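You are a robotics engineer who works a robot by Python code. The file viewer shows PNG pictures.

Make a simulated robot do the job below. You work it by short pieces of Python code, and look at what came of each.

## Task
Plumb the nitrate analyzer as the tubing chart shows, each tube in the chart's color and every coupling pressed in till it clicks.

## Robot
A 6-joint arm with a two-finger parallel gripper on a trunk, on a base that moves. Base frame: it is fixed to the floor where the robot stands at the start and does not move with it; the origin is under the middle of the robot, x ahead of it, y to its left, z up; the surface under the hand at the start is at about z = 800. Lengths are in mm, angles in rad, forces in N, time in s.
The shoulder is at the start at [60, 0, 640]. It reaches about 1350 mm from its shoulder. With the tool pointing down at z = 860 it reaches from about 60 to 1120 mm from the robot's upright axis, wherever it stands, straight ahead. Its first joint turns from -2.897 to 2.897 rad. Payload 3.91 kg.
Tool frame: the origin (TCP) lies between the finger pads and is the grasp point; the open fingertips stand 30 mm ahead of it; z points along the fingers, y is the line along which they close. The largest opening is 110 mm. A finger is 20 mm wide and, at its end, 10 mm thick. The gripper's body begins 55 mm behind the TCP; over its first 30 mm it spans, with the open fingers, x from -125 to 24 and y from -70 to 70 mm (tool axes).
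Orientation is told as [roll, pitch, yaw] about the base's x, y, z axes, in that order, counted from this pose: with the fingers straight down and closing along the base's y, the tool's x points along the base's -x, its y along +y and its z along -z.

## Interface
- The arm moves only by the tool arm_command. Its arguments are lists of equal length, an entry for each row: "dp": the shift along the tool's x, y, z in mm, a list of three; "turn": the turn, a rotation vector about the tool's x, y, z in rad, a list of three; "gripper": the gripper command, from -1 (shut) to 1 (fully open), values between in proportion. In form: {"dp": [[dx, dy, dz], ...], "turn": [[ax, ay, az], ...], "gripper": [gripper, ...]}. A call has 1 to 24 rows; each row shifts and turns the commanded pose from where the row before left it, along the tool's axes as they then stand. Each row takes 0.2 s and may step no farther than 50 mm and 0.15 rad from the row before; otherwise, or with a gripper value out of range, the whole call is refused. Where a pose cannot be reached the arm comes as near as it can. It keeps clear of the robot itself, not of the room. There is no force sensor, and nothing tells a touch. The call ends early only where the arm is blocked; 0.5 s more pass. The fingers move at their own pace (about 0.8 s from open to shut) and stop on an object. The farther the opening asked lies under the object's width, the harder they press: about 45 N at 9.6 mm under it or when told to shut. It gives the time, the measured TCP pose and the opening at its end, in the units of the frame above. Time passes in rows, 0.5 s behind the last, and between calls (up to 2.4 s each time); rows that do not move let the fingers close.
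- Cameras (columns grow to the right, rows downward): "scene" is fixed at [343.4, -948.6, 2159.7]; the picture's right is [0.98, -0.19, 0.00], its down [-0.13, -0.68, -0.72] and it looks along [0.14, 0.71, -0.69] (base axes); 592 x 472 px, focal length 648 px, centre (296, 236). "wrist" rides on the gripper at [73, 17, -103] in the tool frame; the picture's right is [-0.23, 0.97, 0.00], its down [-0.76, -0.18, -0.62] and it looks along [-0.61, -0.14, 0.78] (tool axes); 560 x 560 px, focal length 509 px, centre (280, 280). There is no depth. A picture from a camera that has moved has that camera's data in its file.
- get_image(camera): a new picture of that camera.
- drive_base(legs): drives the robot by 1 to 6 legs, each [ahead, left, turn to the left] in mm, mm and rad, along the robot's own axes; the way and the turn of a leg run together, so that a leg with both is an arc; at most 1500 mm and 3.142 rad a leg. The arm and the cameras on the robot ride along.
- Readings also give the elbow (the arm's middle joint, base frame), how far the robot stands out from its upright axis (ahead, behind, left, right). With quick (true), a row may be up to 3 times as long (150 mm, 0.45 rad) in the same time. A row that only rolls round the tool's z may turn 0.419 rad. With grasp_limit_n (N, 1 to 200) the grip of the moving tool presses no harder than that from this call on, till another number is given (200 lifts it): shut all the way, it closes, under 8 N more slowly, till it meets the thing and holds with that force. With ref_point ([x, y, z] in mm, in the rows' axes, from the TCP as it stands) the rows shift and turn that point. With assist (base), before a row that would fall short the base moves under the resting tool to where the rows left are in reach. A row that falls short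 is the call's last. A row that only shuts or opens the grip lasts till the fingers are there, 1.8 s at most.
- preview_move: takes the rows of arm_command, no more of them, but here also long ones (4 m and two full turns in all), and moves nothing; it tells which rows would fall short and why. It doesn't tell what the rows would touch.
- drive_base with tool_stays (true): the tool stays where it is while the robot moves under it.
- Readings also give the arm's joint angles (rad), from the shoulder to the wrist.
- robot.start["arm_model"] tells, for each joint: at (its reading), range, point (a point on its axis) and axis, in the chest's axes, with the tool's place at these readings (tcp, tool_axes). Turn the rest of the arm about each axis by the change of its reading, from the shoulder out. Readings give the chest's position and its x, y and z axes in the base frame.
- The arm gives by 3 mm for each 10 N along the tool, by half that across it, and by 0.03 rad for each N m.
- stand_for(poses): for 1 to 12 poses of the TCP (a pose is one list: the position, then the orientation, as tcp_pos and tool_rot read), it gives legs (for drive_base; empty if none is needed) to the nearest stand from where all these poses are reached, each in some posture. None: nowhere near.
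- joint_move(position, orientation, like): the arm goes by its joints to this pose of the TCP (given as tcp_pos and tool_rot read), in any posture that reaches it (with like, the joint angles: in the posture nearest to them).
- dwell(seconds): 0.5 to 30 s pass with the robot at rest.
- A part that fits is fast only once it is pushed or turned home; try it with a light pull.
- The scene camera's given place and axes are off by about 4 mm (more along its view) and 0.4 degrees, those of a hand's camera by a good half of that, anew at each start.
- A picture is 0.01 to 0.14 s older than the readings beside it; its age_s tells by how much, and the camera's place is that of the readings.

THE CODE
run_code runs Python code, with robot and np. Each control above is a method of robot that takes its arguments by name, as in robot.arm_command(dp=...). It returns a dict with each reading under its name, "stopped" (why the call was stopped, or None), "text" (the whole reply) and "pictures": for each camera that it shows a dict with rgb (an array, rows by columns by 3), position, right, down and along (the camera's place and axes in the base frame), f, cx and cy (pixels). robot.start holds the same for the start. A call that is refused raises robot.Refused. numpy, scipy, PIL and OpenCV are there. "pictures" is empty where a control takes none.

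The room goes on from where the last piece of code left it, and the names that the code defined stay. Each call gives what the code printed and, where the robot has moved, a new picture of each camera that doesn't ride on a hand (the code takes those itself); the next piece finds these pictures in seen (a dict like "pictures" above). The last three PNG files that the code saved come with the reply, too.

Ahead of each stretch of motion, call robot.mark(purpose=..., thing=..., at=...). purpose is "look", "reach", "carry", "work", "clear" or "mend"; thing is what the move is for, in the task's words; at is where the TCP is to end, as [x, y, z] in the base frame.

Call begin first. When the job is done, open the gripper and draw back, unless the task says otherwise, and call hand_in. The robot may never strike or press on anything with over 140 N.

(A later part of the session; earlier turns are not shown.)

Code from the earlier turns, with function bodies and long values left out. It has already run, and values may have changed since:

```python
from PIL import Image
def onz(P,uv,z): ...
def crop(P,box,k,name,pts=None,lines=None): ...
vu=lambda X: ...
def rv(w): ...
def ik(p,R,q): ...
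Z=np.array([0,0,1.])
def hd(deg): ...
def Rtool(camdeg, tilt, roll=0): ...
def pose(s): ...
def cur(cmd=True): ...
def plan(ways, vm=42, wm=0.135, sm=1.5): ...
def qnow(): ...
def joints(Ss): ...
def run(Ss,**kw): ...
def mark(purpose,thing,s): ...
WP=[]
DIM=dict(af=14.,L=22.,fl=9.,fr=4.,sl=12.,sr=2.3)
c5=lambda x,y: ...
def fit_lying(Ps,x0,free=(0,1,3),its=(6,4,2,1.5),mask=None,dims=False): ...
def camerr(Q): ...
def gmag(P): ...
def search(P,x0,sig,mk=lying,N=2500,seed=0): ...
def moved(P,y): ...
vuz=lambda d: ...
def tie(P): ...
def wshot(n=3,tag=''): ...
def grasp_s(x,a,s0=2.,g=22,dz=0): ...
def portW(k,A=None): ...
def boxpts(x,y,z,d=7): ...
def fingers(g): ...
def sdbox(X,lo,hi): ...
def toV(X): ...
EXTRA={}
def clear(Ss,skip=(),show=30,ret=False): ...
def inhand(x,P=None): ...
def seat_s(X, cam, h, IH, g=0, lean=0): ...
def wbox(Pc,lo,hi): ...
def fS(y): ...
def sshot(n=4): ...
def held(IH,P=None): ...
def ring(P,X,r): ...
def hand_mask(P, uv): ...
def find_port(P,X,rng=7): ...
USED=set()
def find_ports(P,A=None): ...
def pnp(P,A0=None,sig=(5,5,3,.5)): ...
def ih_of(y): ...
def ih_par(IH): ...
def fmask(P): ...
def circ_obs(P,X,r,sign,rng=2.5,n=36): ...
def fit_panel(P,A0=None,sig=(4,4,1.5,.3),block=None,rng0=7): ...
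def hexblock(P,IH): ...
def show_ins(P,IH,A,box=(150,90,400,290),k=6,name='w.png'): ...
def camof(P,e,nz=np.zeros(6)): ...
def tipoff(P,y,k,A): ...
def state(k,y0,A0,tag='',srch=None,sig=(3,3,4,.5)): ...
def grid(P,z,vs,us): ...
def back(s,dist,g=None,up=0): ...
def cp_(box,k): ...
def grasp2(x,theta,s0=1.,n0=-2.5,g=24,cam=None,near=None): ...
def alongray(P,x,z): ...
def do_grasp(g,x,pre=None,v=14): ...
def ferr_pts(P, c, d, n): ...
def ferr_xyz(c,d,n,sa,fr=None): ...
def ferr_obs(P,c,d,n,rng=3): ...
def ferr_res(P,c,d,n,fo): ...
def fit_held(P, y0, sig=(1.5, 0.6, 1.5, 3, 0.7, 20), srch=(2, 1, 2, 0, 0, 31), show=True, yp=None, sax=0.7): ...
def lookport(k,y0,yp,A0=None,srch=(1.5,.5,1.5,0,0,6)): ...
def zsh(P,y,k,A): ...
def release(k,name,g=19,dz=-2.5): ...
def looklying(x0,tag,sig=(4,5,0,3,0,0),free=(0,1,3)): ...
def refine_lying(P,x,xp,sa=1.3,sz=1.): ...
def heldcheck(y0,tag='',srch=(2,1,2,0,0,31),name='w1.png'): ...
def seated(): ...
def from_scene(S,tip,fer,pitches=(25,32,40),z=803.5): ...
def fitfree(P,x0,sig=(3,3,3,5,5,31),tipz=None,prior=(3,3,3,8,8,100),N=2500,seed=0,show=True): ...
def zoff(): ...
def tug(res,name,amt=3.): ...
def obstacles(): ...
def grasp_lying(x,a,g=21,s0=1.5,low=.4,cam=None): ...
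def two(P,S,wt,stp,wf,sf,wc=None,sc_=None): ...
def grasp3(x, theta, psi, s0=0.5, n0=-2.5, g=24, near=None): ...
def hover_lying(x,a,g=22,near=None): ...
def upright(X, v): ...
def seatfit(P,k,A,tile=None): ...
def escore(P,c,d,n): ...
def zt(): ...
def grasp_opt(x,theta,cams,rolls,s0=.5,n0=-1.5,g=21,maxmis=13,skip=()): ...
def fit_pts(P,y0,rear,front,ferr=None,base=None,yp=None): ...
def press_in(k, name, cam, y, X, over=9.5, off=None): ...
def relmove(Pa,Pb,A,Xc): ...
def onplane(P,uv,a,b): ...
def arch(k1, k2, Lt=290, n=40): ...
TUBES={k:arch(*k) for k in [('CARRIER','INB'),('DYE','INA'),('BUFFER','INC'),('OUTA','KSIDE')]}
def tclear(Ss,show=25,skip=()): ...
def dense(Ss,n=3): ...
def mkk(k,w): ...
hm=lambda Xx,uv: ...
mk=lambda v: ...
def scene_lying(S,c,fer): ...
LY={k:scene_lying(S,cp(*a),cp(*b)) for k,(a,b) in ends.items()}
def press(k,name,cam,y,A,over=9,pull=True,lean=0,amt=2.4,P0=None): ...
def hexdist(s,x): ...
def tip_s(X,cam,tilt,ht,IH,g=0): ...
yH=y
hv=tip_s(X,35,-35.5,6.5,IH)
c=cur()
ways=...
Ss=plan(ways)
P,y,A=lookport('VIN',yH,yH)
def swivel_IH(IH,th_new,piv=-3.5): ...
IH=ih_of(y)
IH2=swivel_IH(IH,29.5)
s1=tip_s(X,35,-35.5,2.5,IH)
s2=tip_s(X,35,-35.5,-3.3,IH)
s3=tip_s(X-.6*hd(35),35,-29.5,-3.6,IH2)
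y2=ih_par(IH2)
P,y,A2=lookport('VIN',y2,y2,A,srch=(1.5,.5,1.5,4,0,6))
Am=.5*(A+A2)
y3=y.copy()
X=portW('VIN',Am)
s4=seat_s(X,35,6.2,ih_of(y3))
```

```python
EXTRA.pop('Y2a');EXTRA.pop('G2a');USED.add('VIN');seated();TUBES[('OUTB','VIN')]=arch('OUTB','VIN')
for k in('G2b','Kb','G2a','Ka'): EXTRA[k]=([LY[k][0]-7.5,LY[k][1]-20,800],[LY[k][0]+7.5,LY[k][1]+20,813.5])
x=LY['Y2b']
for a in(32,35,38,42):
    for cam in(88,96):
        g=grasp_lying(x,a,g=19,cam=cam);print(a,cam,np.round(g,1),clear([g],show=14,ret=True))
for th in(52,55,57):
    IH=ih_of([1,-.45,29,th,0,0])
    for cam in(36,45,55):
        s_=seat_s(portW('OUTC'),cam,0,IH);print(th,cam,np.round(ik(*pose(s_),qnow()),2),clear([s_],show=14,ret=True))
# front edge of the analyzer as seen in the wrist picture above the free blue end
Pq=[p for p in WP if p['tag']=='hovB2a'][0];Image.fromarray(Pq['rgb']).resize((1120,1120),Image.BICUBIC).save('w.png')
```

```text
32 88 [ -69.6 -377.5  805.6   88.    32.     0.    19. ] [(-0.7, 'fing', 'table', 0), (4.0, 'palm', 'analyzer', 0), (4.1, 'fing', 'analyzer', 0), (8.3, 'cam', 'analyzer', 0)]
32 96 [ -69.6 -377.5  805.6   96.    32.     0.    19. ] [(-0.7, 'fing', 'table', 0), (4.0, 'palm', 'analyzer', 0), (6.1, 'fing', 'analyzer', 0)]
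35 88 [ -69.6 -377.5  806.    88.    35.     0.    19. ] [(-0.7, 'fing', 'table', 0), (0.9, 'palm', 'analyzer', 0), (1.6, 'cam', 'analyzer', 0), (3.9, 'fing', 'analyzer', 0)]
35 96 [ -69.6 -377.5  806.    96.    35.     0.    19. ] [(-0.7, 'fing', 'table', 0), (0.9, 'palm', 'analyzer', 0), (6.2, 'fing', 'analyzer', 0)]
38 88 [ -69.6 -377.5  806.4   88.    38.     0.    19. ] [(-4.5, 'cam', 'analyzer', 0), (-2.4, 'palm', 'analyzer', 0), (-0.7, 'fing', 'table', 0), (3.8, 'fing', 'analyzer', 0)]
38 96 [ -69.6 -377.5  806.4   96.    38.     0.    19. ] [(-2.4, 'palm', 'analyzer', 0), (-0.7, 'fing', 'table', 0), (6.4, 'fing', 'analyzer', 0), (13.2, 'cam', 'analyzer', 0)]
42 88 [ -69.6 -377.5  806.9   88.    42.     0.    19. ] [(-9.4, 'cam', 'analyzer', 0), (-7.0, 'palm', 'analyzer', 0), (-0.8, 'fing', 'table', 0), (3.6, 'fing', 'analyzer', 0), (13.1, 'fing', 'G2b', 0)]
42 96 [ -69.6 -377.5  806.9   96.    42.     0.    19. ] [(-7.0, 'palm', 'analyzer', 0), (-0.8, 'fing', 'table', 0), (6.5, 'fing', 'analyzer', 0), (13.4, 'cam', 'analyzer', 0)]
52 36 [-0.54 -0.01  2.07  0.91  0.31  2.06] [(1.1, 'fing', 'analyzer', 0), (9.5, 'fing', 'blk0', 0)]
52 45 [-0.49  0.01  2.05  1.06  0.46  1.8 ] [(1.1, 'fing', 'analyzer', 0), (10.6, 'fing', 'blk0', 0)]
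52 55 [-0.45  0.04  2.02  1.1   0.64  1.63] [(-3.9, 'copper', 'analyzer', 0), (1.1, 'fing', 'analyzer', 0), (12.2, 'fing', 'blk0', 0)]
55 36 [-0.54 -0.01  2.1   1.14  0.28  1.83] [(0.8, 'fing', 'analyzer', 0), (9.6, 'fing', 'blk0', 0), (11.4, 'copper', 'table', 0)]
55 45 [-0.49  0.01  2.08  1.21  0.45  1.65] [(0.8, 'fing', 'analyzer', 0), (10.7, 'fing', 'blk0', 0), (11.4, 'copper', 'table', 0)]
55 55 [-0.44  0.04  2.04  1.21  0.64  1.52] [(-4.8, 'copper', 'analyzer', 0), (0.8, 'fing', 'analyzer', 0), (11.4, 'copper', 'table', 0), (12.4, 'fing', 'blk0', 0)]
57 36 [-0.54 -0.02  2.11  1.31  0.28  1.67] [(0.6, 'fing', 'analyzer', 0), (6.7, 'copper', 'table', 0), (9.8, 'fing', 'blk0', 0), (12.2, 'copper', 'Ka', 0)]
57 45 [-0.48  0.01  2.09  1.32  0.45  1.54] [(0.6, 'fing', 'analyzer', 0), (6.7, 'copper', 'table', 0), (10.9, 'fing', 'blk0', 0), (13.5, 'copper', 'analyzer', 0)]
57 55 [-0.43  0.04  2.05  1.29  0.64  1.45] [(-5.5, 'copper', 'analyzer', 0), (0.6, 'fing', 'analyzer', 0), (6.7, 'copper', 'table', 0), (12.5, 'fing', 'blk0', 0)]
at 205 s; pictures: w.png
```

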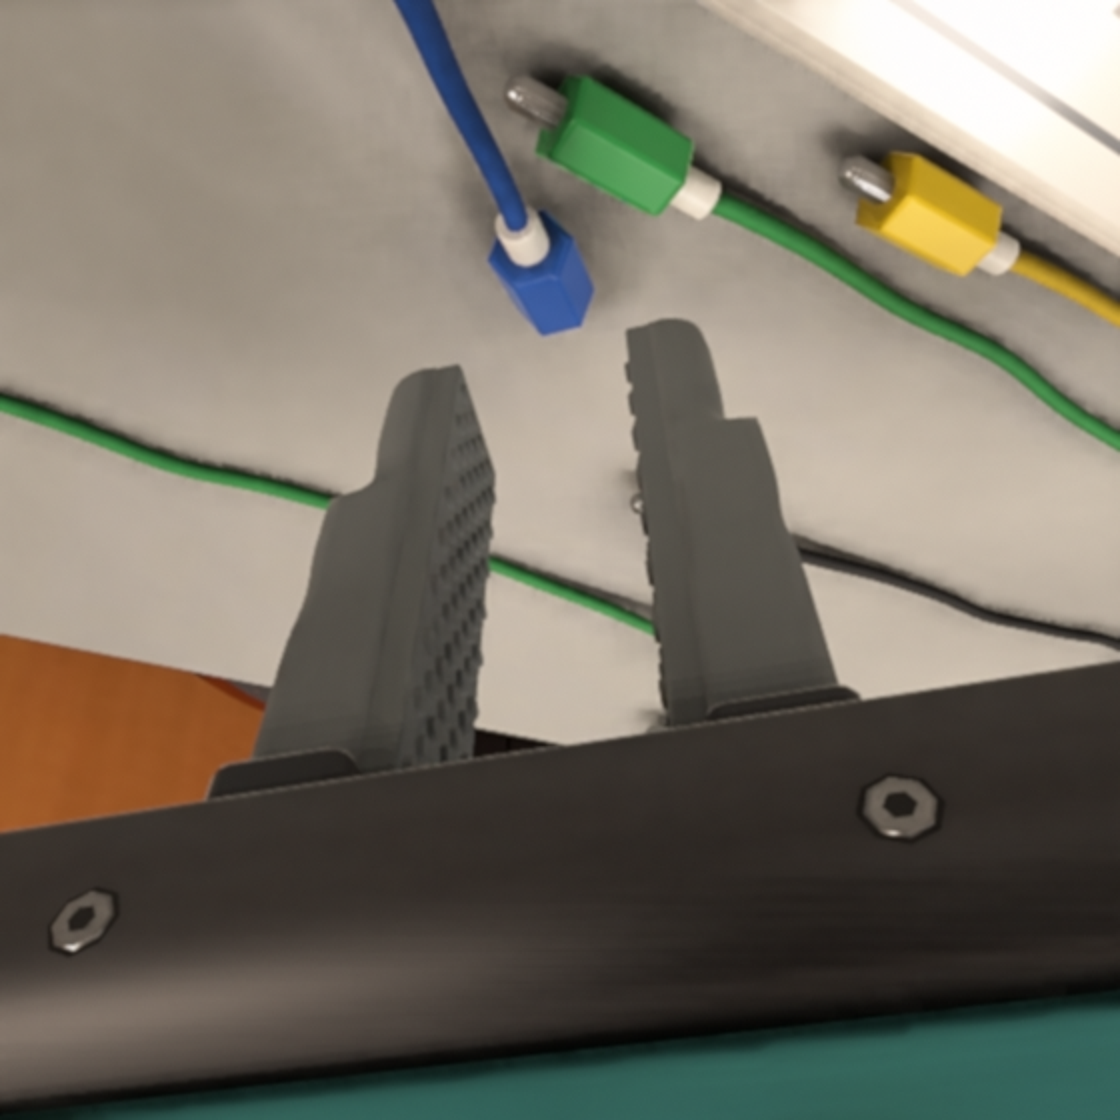

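```python
x=LY['Y2b'].copy();g=grasp_lying(x,33,g=19,cam=93,low=1.2);h=g.copy();h[2]+=26;h[1]+=5;h[0]-=1.5
so=cur();so[2]-=2.4;so[6]=19
b1=back(so,46,22)
ways=[np.r_[back(so,22),14],np.r_[b1,30],[20,-150,935,50,-12,0,22],[-62,-300,915,82,22,0,19],np.r_[h[0]-3,h[1]+8,h[2]+28,h[3:]],np.r_[h,22]]
Ss=plan(ways);print(len(Ss),np.abs(joints(Ss)).max(0));clear(dense(Ss)[3:]);tclear(dense(Ss)[3:])
so=release('VIN','blue coupling in VALVE IN',g=19,dz=-2.4)
mark('reach','yellow tube, right coupling',g)
run(plan(ways))
P,x=looklying(x,'hovY2b')
```

```text
17 [0.42 0.2  1.98 0.63 1.44 2.59]
clear: [(-3.0, 'fing', 'VIN', 0), (7.4, 'fing', 'analyzer', 47), (26.1, 'fing', 'table', 47), (28.3, 'copper', 'analyzer', 0), (28.6, 'fing', 'G2b', 47), (29.8, 'palm', 'analyzer', 47)]
tubes: [(2.5, 'palm', 'OUTA', 0), (6.2, 'fing', 'OUTB', 1), (24.0, 'fing', 'OUTA', 5), (24.8, 'palm', 'OUTB', 0)]
t 206.0 rows 2 meas [110.05 -76.85 870.66  34.91 -28.19   0.2 ] err [-3.07 -0.86  0.31 -0.09  0.01  0.2 ] width 19.4 q [-0.42  0.2   1.7   0.27  0.81  2.59]
t 209.9 rows 17 meas [ -73.73 -372.5   831.43   92.71   32.6    -0.14] err [-2.68 -0.01 -1.14 -0.29 -0.4  -0.14] width 19.1 q [-0.28  0.04  1.98 -0.62  1.2   1.84]
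lying [ -68.52 -378.41  806.6   269.6     0.      0.  ] 0.42 75 from [ -69.5  -375.99  806.6   267.95]
at 210 s; pictures: scene, w.png
```

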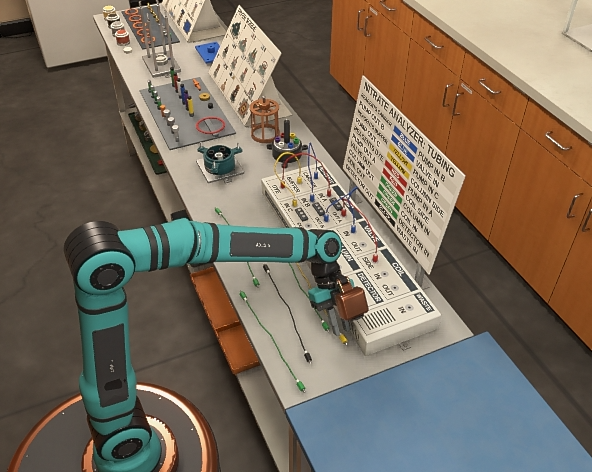

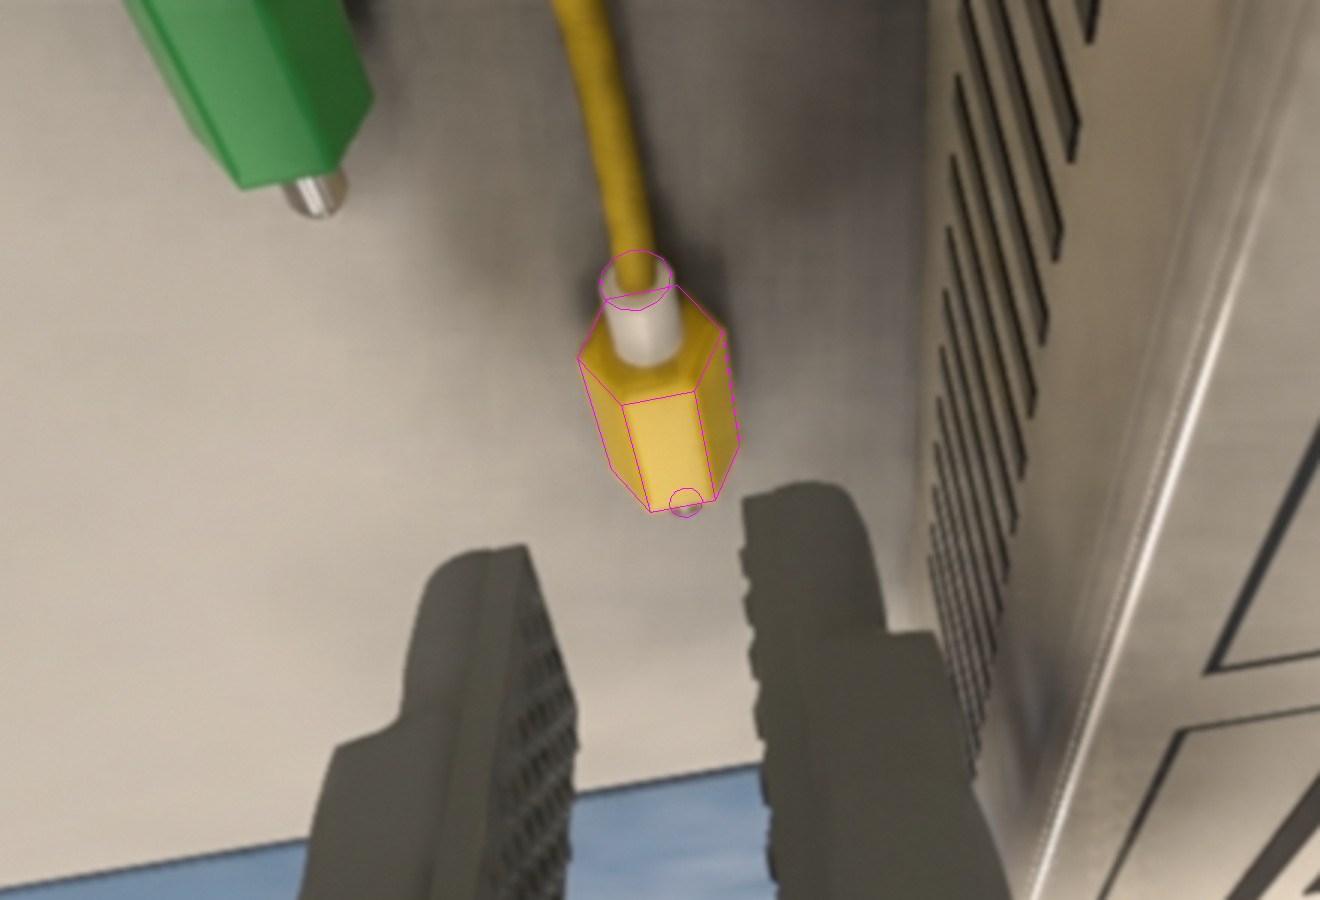

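```python
x=refine_lying(P,x,LY['Y2b'],sa=1.3,sz=1.5)
g=grasp_lying(x,33,g=19,cam=92.5,low=1.2);print(g,zt());clear([g])
# analyzer foot line in this picture
print(toV(onz(P,np.array([[60+925/3,200/3],[60+912/3,560/3]]),x[2]-6.3)))
```

```text
refined [ -68.41 -376.92  807.62  269.24]
[ -68.43 -378.42  807.58   92.5    33.      0.     19.  ] 802.1029409288509
clear: [(1.1, 'fing', 'table', 0), (4.7, 'fing', 'analyzer', 0), (4.8, 'palm', 'analyzer', 0), (9.5, 'cam', 'analyzer', 0), (20.0, 'fing', 'G2b', 0)]
[[ -39.6  -361.66  801.32]
 [ -39.78 -433.92  801.32]]
at 210 s; pictures: none, as the robot has not moved
```

```python
def do_grasp(g,x,pre=None,v=14,lim_n=200):
    gc=g.copy();gc[6]=0
    Ss=plan(([] if pre is None else pre)+[np.r_[g,v]],sm=1.2)
    run(np.vstack([Ss,gc,gc]),grasp_limit_n=lim_n);y0=ih_par(inhand(x));print('expected',y0);return y0
g[2]-=.5
mark('reach','yellow tube, right coupling',g)
y0=do_grasp(g,x,v=12,lim_n=9)
P,y=heldcheck(y0,'heldY2b',name='h.png')
```

```text
t 211.7 rows 6 meas [ -70.39 -378.35  806.24   92.55   32.66    0.1 ] err [-1.96  0.07 -0.84  0.05 -0.34  0.1 ] width 14.0 q [-0.27  0.06  2.01 -0.63  1.15  1.86]
expected [ 0.96  0.09 28.74 57.    0.    0.  ]
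held [ 0.83 -0.77 28.74 56.3  -0.48  4.27] rms 0.33 61 4
at 212 s; pictures: scene, h.png
```

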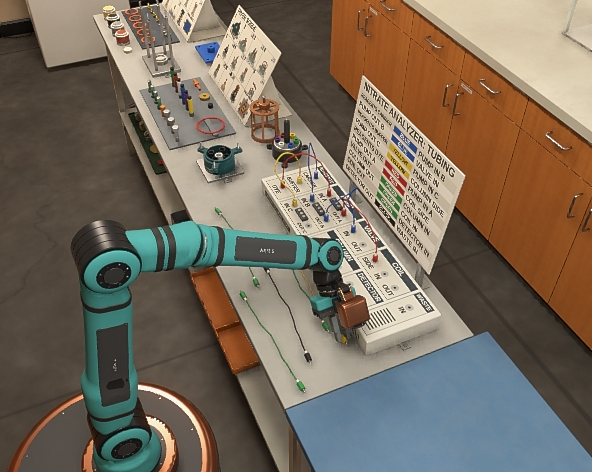

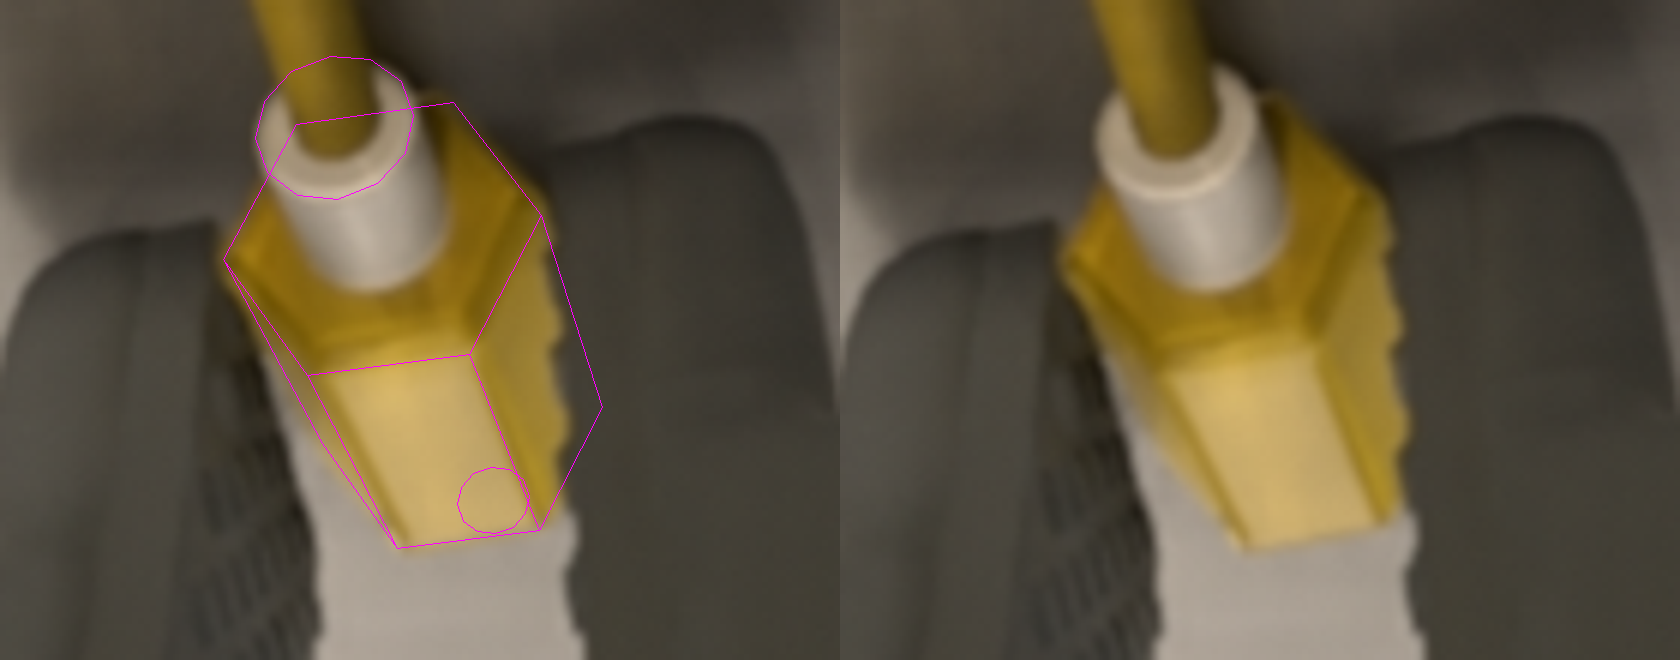

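```python
yH=y.copy();yH[3]=56.8;IH=ih_of(yH);X=portW('OUTC');hv=tip_s(X,44,-50,6.5,IH)
c=cur()
ways=[[c[0]-4,c[1],c[2]+40,92,30,0,0,25],[-60,-395,905,91,5,0,0],[35,-370,942,86,-28,0,0],[48,-190,942,66,-46,0,0],[hv[0]+8,hv[1]-35,hv[2]+42,47,-50,0,0,36],np.r_[hv[:2],hv[2]+12,hv[3:],28],np.r_[hv,18]]
Ss=plan(ways);print(len(Ss),np.abs(joints(Ss)).max(0));print(np.round(joints(Ss)[::3],2));clear(dense(Ss)[3:]);tclear(dense(Ss)[3:],show=40);clear([tip_s(X,44,-50,-3,IH)])
mark('carry','yellow tube to PUMP OUT C',hv)
run(Ss)
P,y,A=lookport('OUTC',yH,yH)
```

```text
23 [0.5  0.2  2.01 0.9  1.48 1.99]
[[-0.27  0.06  2.   -0.62  1.16  1.85]
 [-0.17  0.03  1.88 -0.35  1.23  1.61]
 [-0.03  0.08  1.72  0.06  1.35  1.37]
 [ 0.05  0.2   1.57  0.42  1.48  1.3 ]
 [-0.03  0.15  1.67  0.69  1.32  1.47]
 [-0.18  0.07  1.82  0.88  1.03  1.63]
 [-0.38 -0.    1.93  0.89  0.7   1.87]
 [-0.5   0.    2.01  0.88  0.48  1.99]]
clear: [(9.0, 'fing', 'analyzer', 0), (14.5, 'fing', 'table', 0), (16.4, 'copper', 'analyzer', 65), (17.6, 'fing', 'blk0', 65), (19.2, 'palm', 'analyzer', 0), (24.8, 'cam', 'analyzer', 0), (27.3, 'fing', 'G2b', 0)]
tubes: [(39.2, 'fing', 'OUTB', 61)]
clear: [(8.1, 'fing', 'analyzer', 0), (12.6, 'fing', 'blk0', 0), (15.6, 'copper', 'analyzer', 0)]
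t 216.8 rows 23 meas [  8.38   1.58 887.17  43.96 -50.13   0.18] err [ 0.08 -0.92  0.86 -0.04 -0.13  0.18] width 14.0 q [-0.5   0.    2.01  0.9   0.48  1.98]
held [ 1.13 -0.81 28.29 59.89  0.53 -1.3 ] rms 0.35 62 0
panel [  3.98   0.06 861.04  -0.2 ] holes [] rings {'OUTC': (7, 11.01), 'CSIDE': (12, 11.01)}
tip, shoulder [0.96 0.05 7.14] [ 2.13  1.31 16.99]
at 217 s; pictures: scene, w.png, w1.png
```

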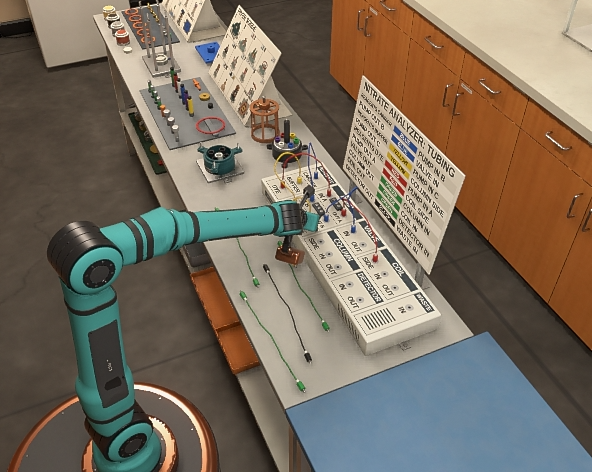

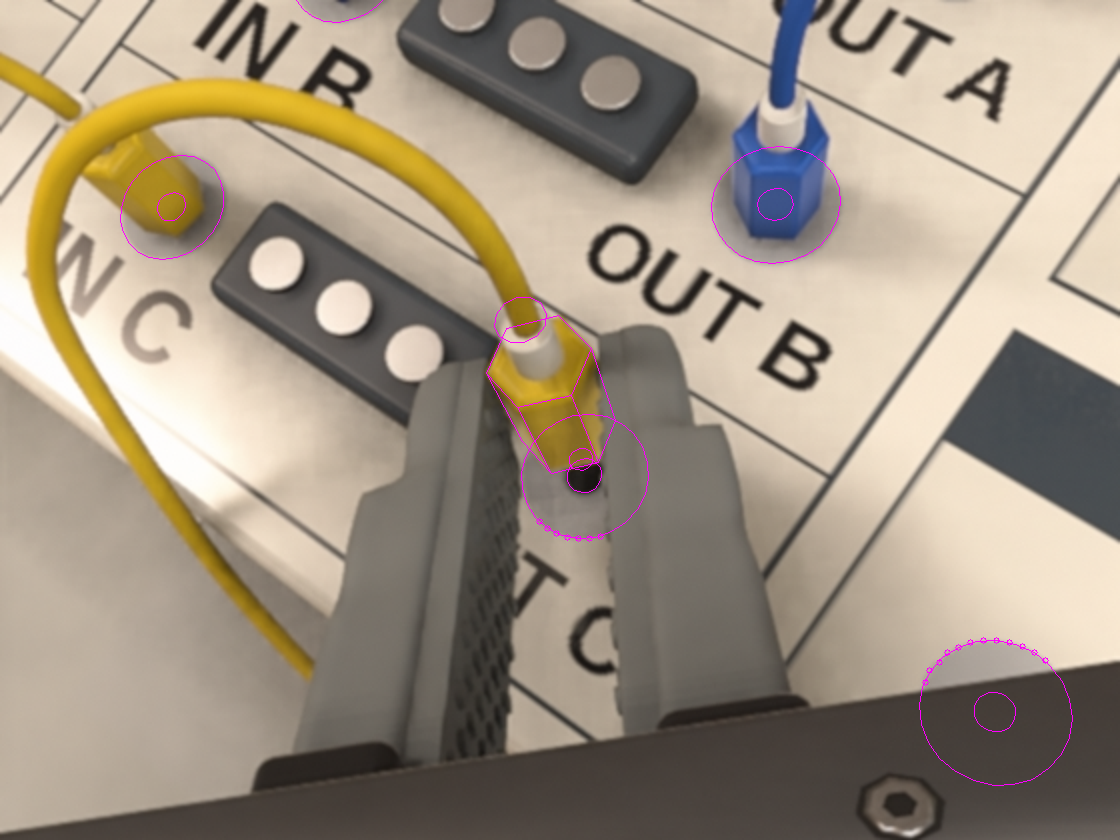

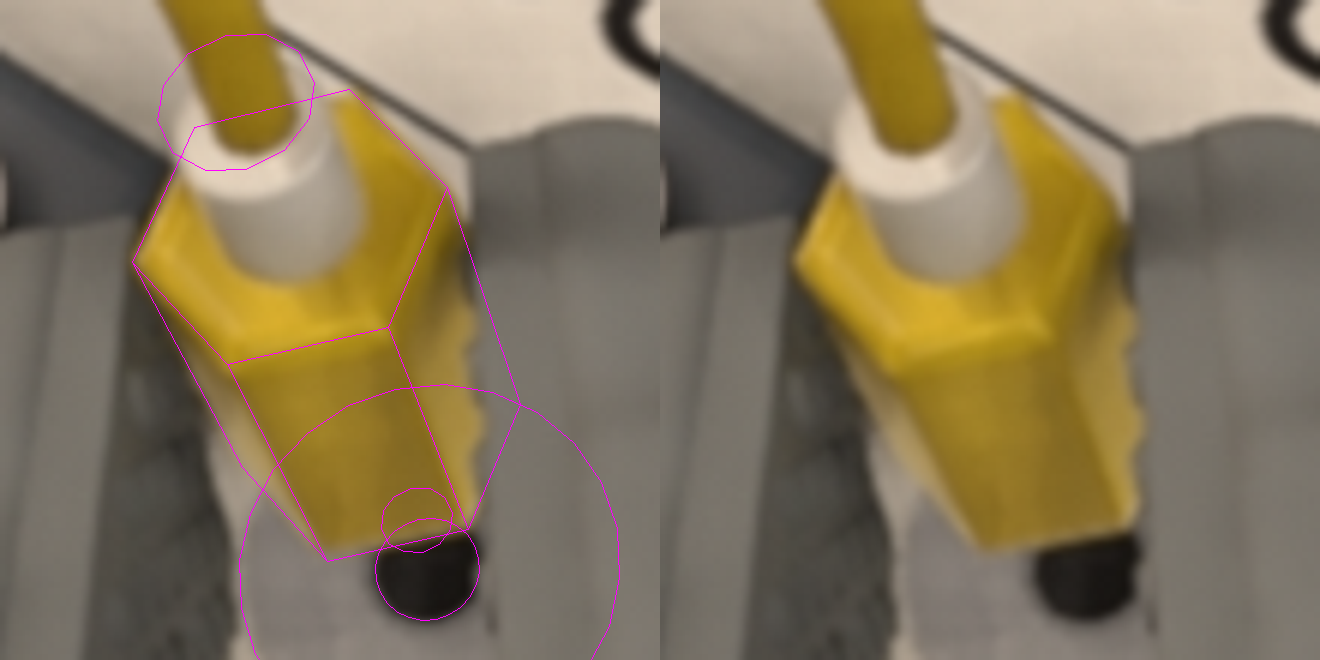

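```python
def swivel(k,name,cam,tilt,y,A,th_new,off=.7,over_=.2):
    IH=ih_of(y);X=portW(k,A);X[2]=.5*(861.7-off)+.5*A[2];IH2=swivel_IH(IH,th_new)
    s1=tip_s(X,cam,tilt,2.5,IH);s2=tip_s(X,cam,tilt,-3.3,IH);s3=tip_s(X-over_*hd(cam),cam,-th_new,-3.6,IH2)
    mark('carry',name,s3)
    run(plan([np.r_[s1,6],np.r_[s2,5],np.r_[s3,2.5]],sm=1,wm=.04))
    y2=ih_par(IH2);print('expected',y2)
    return lookport(k,y2,y2,A,srch=(1.2,.4,1.2,2.5,0,4))
y=np.array([.83,-.72,28.74,56.4,-.2,3.]);print(tipoff(P,y,'OUTC',A))
P,y2,A2=swivel('OUTC','yellow coupling into PUMP OUT C',44,-50,y,A,47.5)
```

```text
(array([1.83, 1.13, 6.44]), array([ 2.65,  1.88, 16.38]))
t 218.2 rows 5 meas [  3.76  -2.09 877.54  43.99 -47.78  -0.04] err [-0.5  -1.32  1.14 -0.01 -0.28 -0.04] width 14.0 q [-0.51  0.    2.01  0.82  0.49  2.04]
expected [ 1.16 -0.72 29.17 47.5   0.    3.  ]
held [ 1.53 -0.81 29.27 54.39  0.22 -0.75] rms 0.35 67 7
panel [  4.41  -0.28 860.85  -0.22] holes [] rings {'OUTC': (4, 10.99), 'CSIDE': (19, 11.02)}
tip, shoulder [-2.07 -1.32 -3.08] [-1.23 -0.46  6.84]
at 218 s; pictures: scene, w.png, w1.png
```

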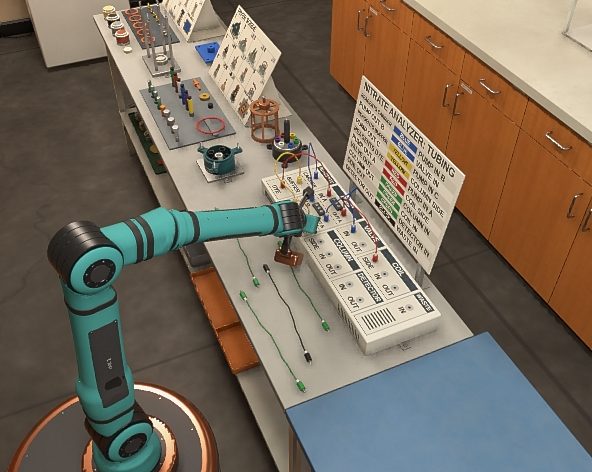

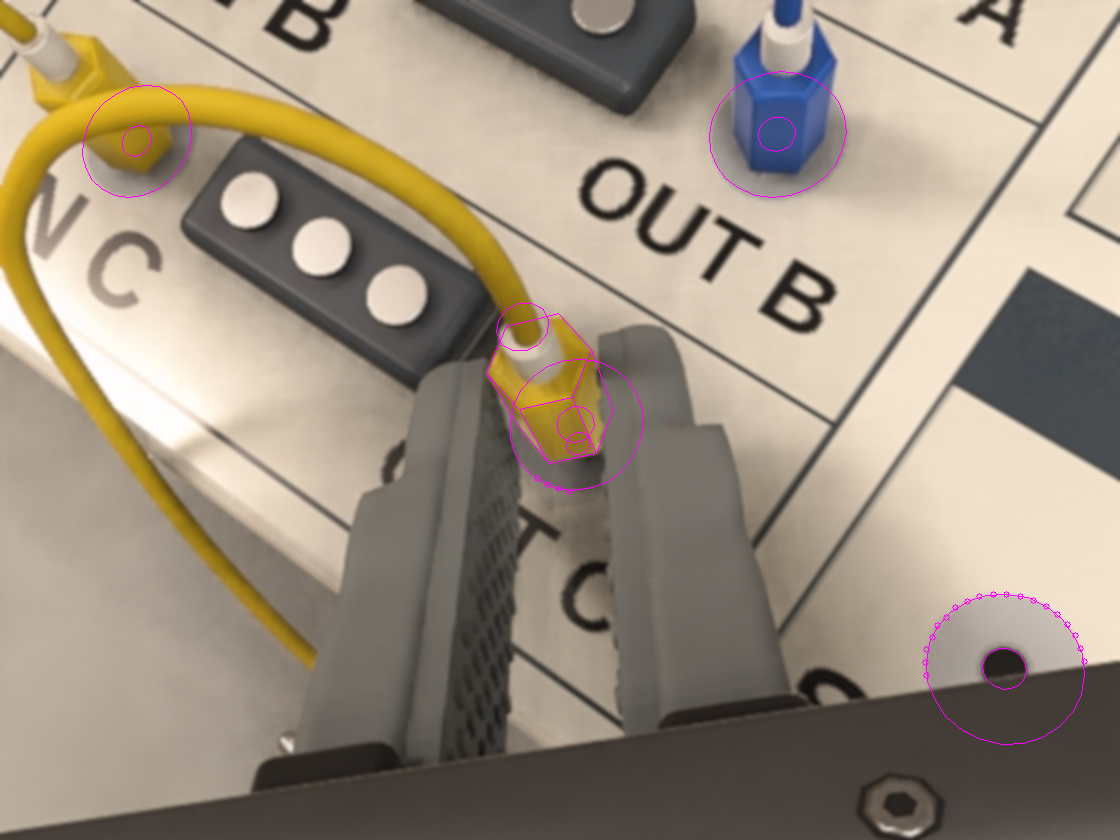

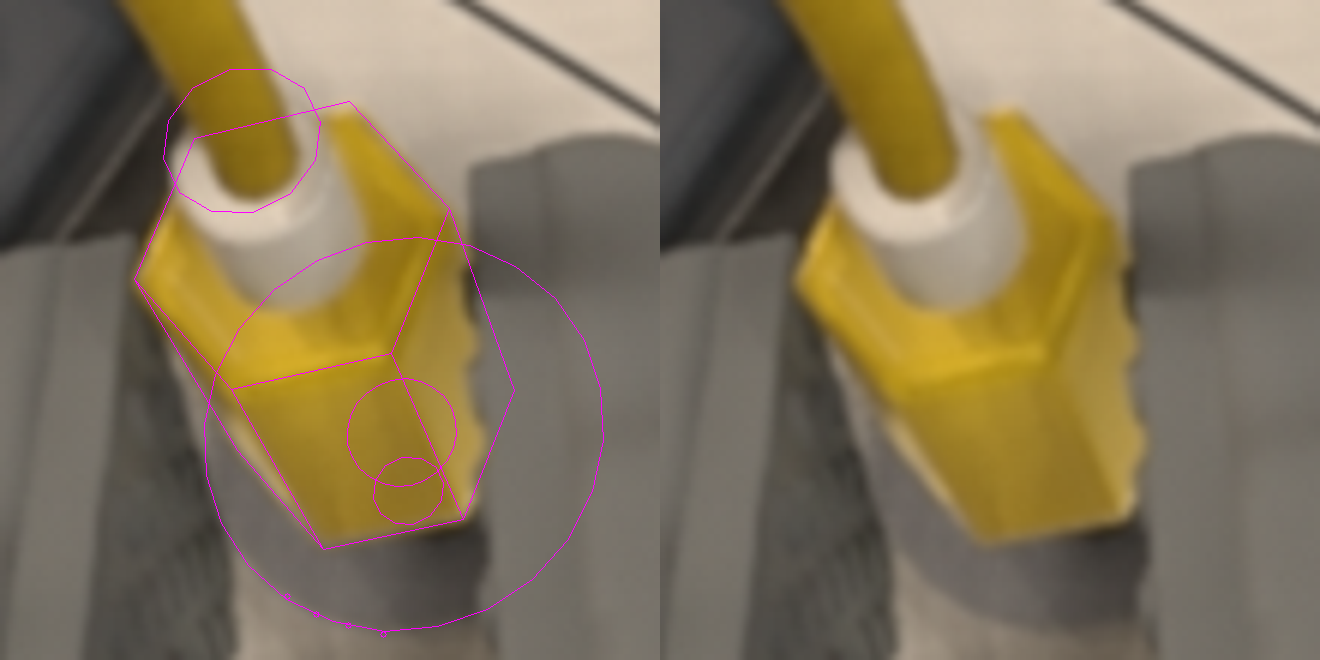

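```python
Ph=[p for p in WP if p['tag']=='heldY2b'][0];Pv=WP[-2]
box=(235,135,315,245)
Image.fromarray(np.hstack([crop(Q_,box,8,'w.png') for Q_ in(Ph,Pv,P)])).save('w.png')
```

```text
at 218 s; pictures: w.png
```

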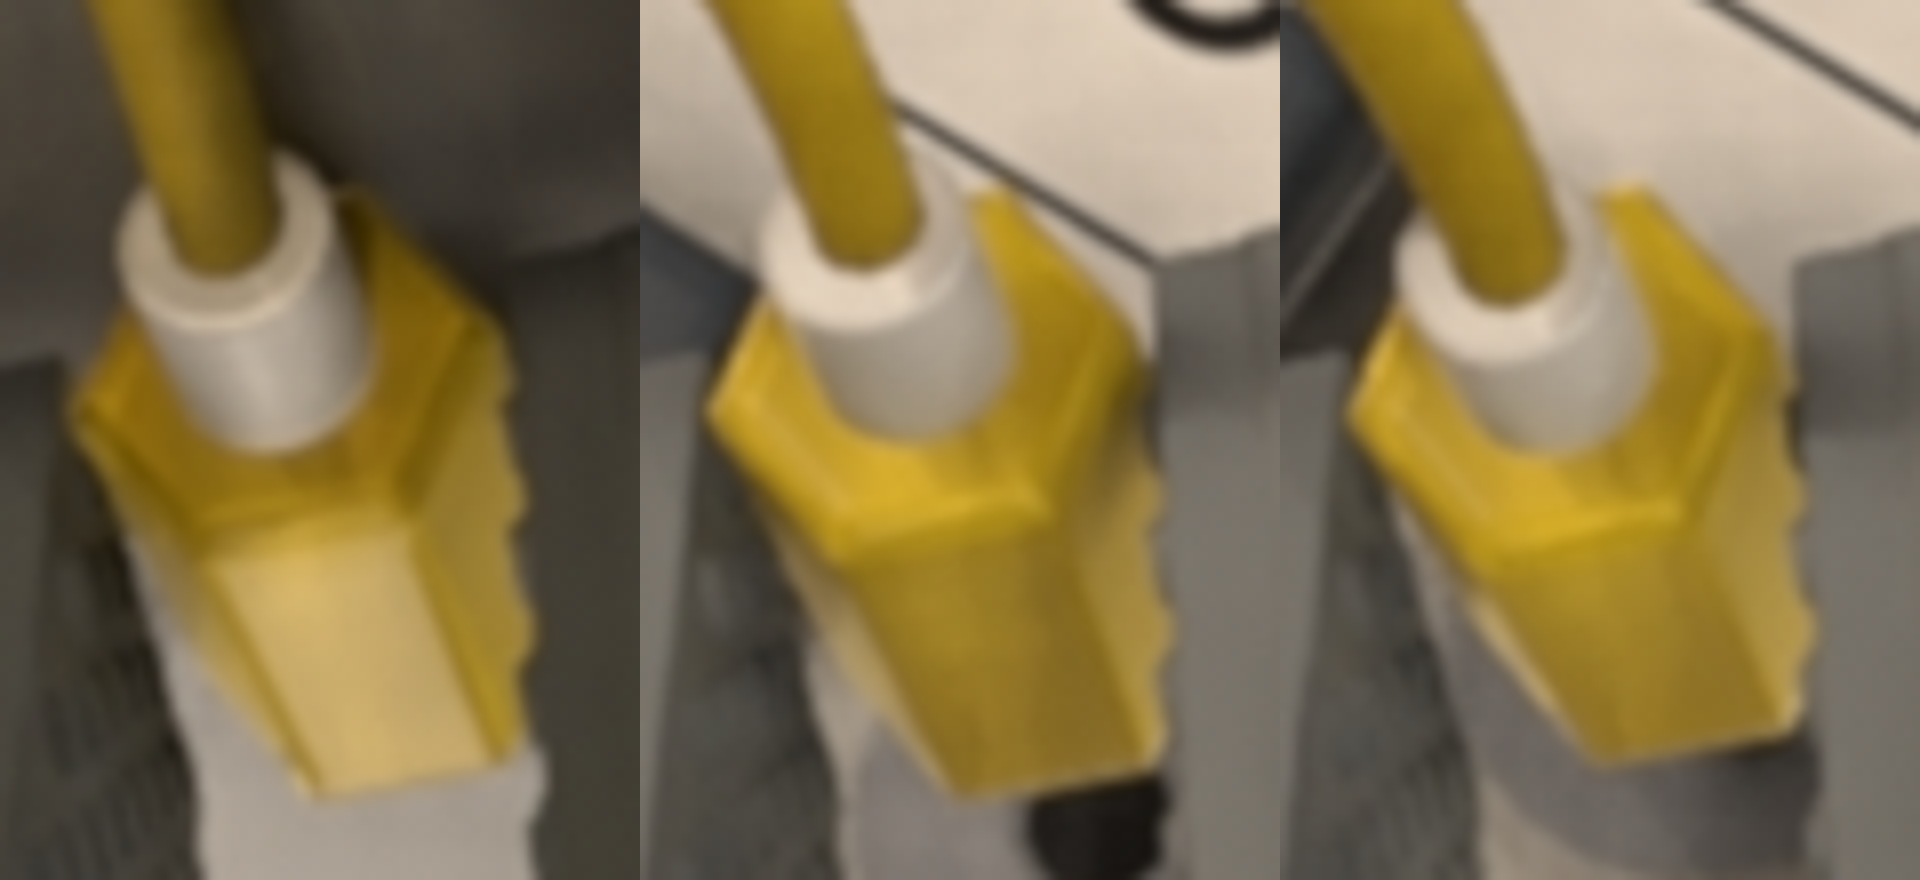

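```python
y3=ih_par(swivel_IH(ih_of(y),51.8,piv=-4.3));print(y3,tipoff(P,y3,'OUTC',A2))
show_ins(P,ih_of(y3),A2,box=box,k=8,name='w1.png')
Am=.5*(A+A2);X=portW('OUTC',Am);X[2]=861;s4=seat_s(X,44,6.4,ih_of(y3));print(s4,cur());clear([seat_s(X,44,-1,ih_of(y3))])
mark('work','press yellow coupling home in PUMP OUT C',seat_s(X,44,0,ih_of(y3)))
run(plan([np.r_[s4,4]],sm=.5,wm=.04),grasp_limit_n=200)
res=press_in('OUTC','yellow coupling in PUMP OUT C',44,y3,X,over=8.5,off=1.0)
```

```text
[ 1.03 -0.72 29.02 51.8   0.    3.  ] (array([-1.77, -1.05, -3.37]), array([-1.23, -0.53,  6.6 ]))
[  4.79  -0.54 876.38  44.   -51.8    0.     0.  ] [  4.26  -0.77 876.4   44.   -47.5    0.     0.  ]
clear: [(0.1, 'fing', 'analyzer', 0), (11.4, 'fing', 'blk0', 0), (18.0, 'copper', 'table', 0), (18.6, 'copper', 'analyzer', 0), (26.5, 'copper', 'Ka', 0)]
t 219.3 rows 3 meas [  4.8   -2.93 877.74  44.09 -52.03   0.49] err [ 0.01 -2.4   1.36  0.09 -0.23  0.49] width 13.4 q [-0.49 -0.    2.05  1.03  0.46  1.84]
t 220.4 rows 5 meas [  2.14  -0.77 869.3   43.97 -52.88   0.  ] err [-2.65 -0.23  7.61 -0.03 -1.08  0.  ] width 13.4 q [-0.5   0.    2.06  1.09  0.44  1.77]
held [ 1.67 -0.82 29.68 51.11  0.37  0.97] rms 0.37 60 8
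panel [  5.18   0.37 855.36  -0.39] holes [] rings {'CSIDE': (17, 11.0)}
PRESSED shoulder by reading -1.9 by picture [ -0.13   0.31 -12.57] [-0.26  0.28 -2.57] side shift [0.99 0.47]
t 221.3 rows 3 meas [  2.32  -0.68 869.32  43.97 -51.74   0.18] err [-2.47 -0.15 -1.37 -0.03  0.06  0.18] width 13.4 q [-0.5   0.    2.06  1.04  0.45  1.83]
PULLED: hand held down by 2.2, moved [ 0.07  0.03 -0.01 -0.6   0.85  0.03]
at 221 s; pictures: scene, w1.png, w.png
```

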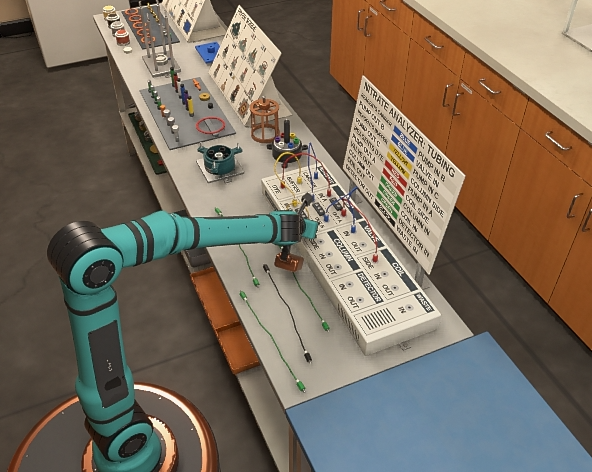

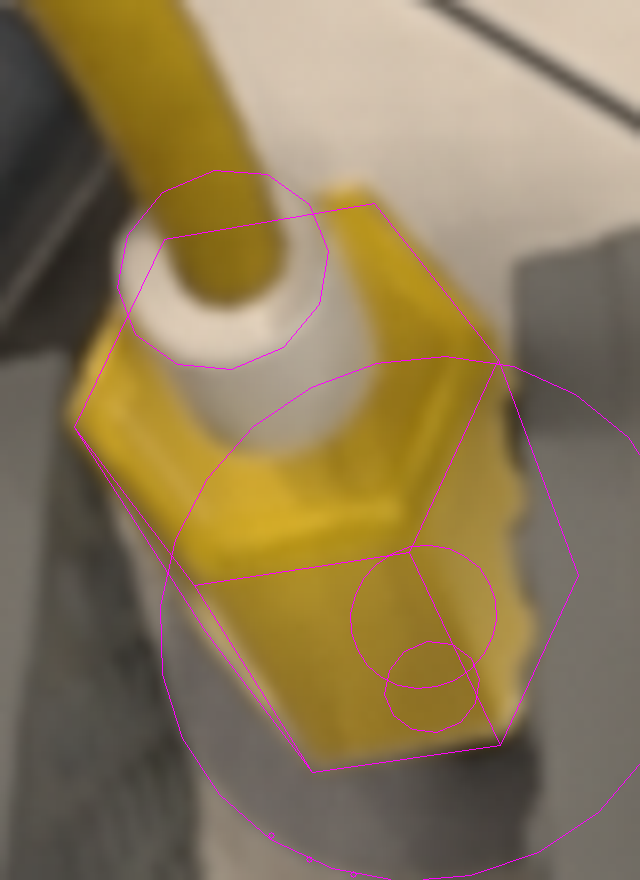

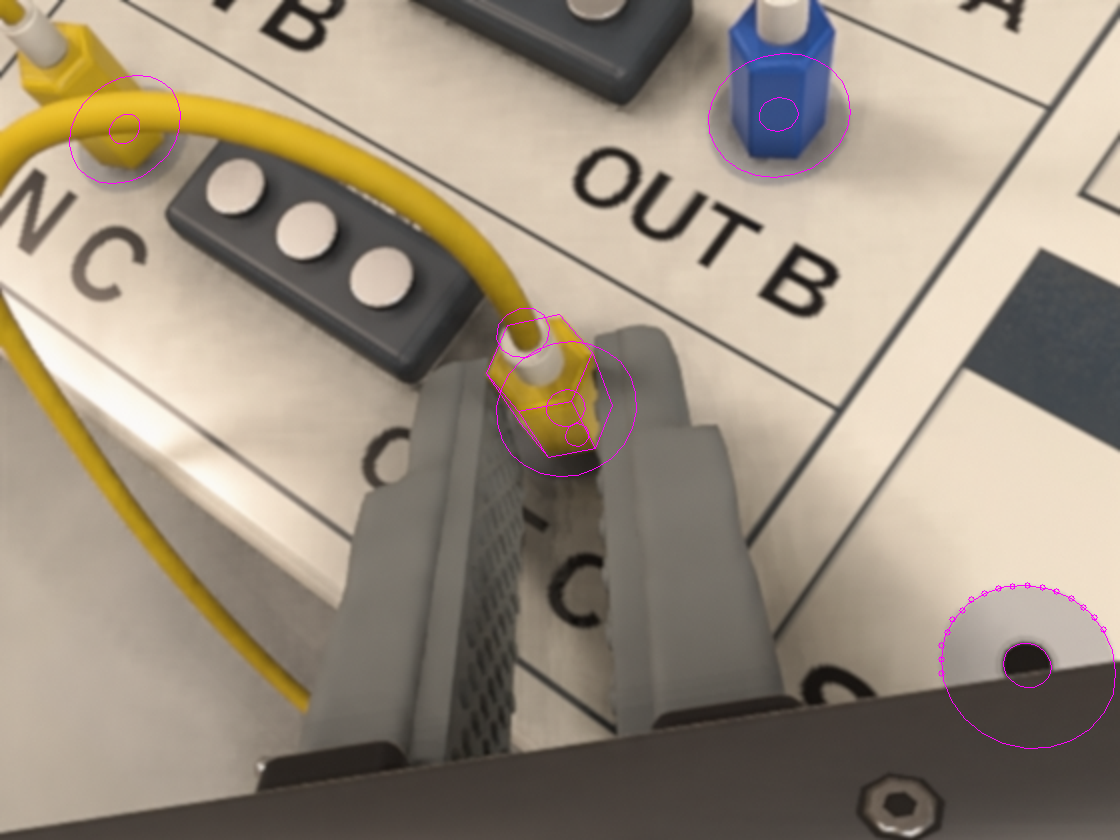

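```python
s0=cur();s0[2]-=2.2;s1=s0.copy();s1[6]=17.5;s2=s1.copy();s2[2]+=3;s3=s2.copy();s3[6]=0
mark('work','press yellow coupling home in PUMP OUT C',s3)
run(np.array([s1,s2,s3,s3]))
Pb=wshot(tag='OUTCshut')
s4=s3.copy();s4[2]-=6.5
run(plan([np.r_[s4,6]],sm=1))
Pc=wshot(tag='OUTCpress2')
Ab=res['A1'].copy();Ab[2]=861;Xb=portW('OUTC',Ab)
m=relmove(Pb,Pc,Ab,Xb);print('second press moved',m,'| regrip rose',relmove(res['P2'],Pb,Ab,Xb))
Image.fromarray(np.hstack([crop(Q_,box,8,'w.png') for Q_ in(res['P2'],Pb,Pc)])).save('w.png')
```

```text
t 222.5 rows 4 meas [  3.04  -0.34 871.64  43.91 -52.03   0.35] err [-1.75  0.2   0.14 -0.09 -0.23  0.35] width 13.3 q [-0.5   0.    2.06  1.04  0.45  1.83]
t 223.3 rows 3 meas [  3.14  -0.66 871.43  44.01 -52.71   0.38] err [-1.64 -0.12  6.43  0.01 -0.91  0.38] width 13.4 q [-0.49  0.    2.06  1.08  0.45  1.79]
second press moved [ 0.21 -0.22 -0.21  0.52 -0.53  0.06] | regrip rose [-0.66  0.36  2.12  0.23  0.05 -0.01]
at 223 s; pictures: scene, w.png
```

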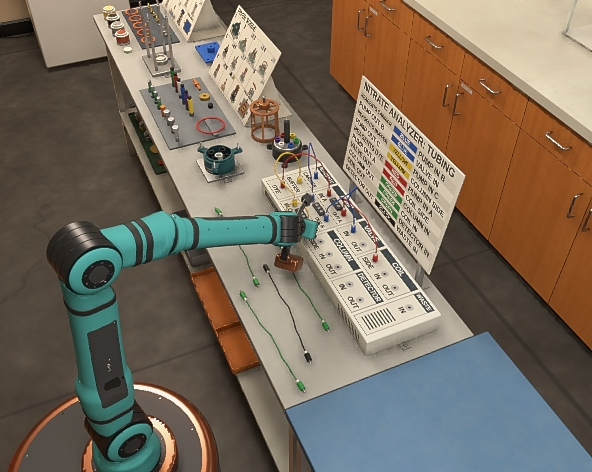

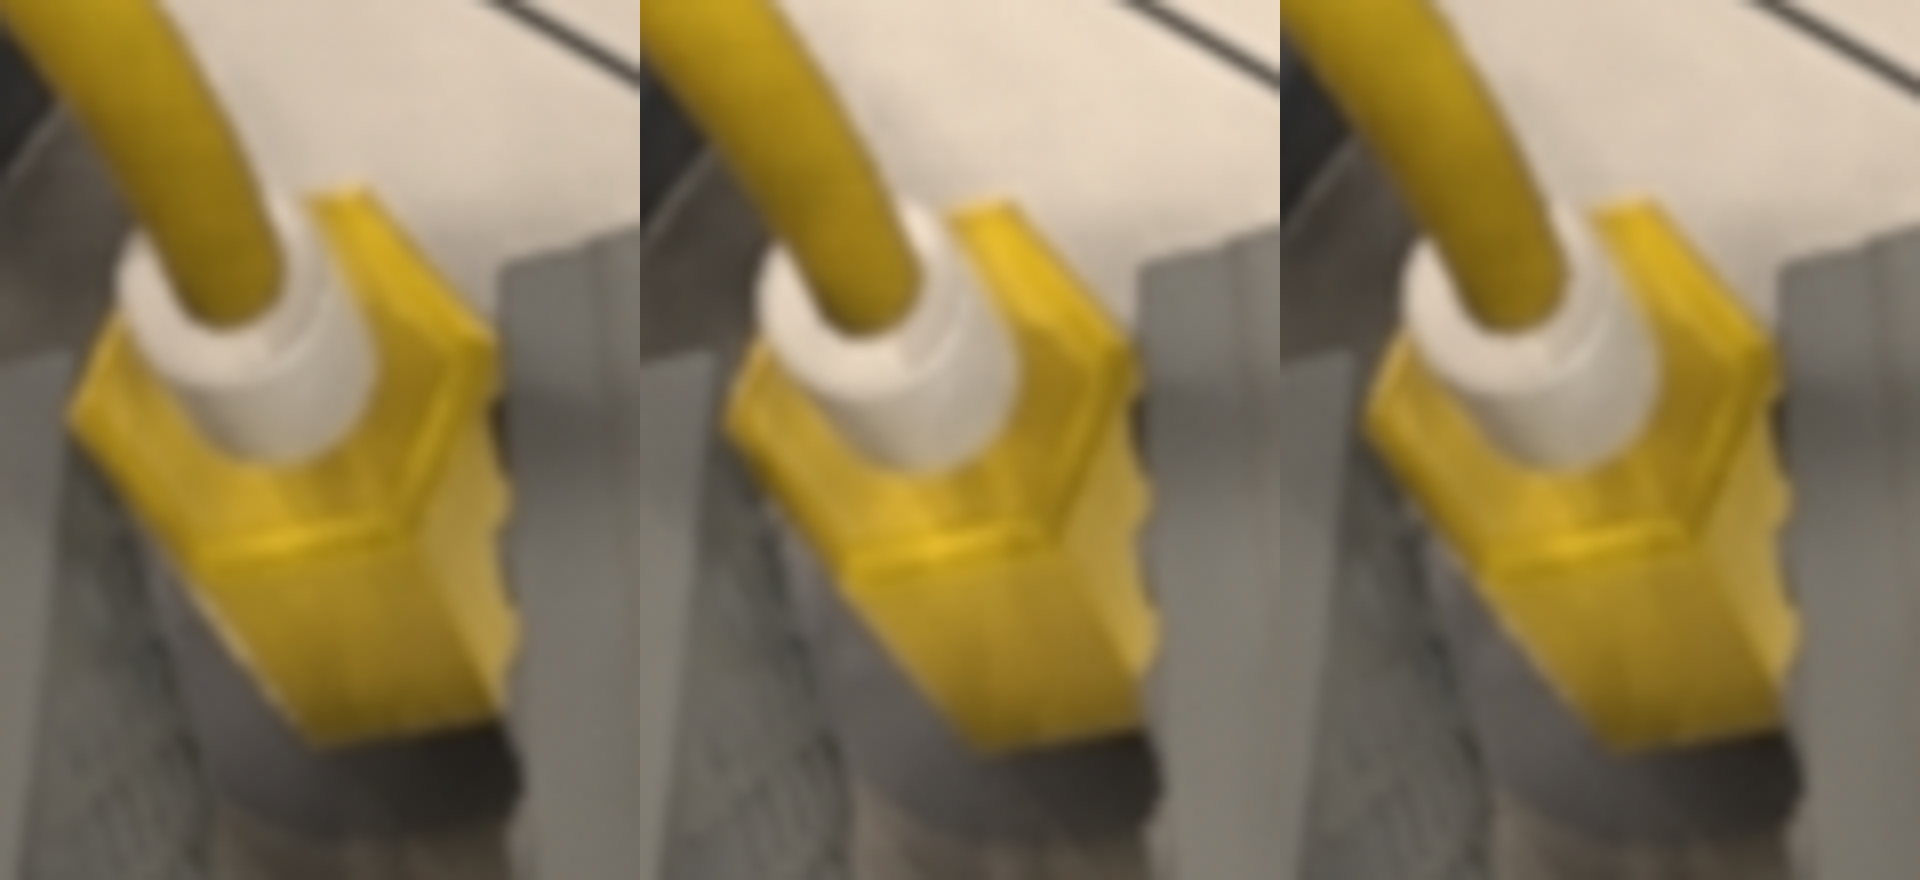

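```python
S=sshot();crop(S,(245,205,325,285),13,'w.png');
Image.fromarray(Pc['rgb']).resize((1120,1120),Image.BICUBIC).save('w1.png')
```

```text
at 223 s; pictures: w.png, w1.png
```

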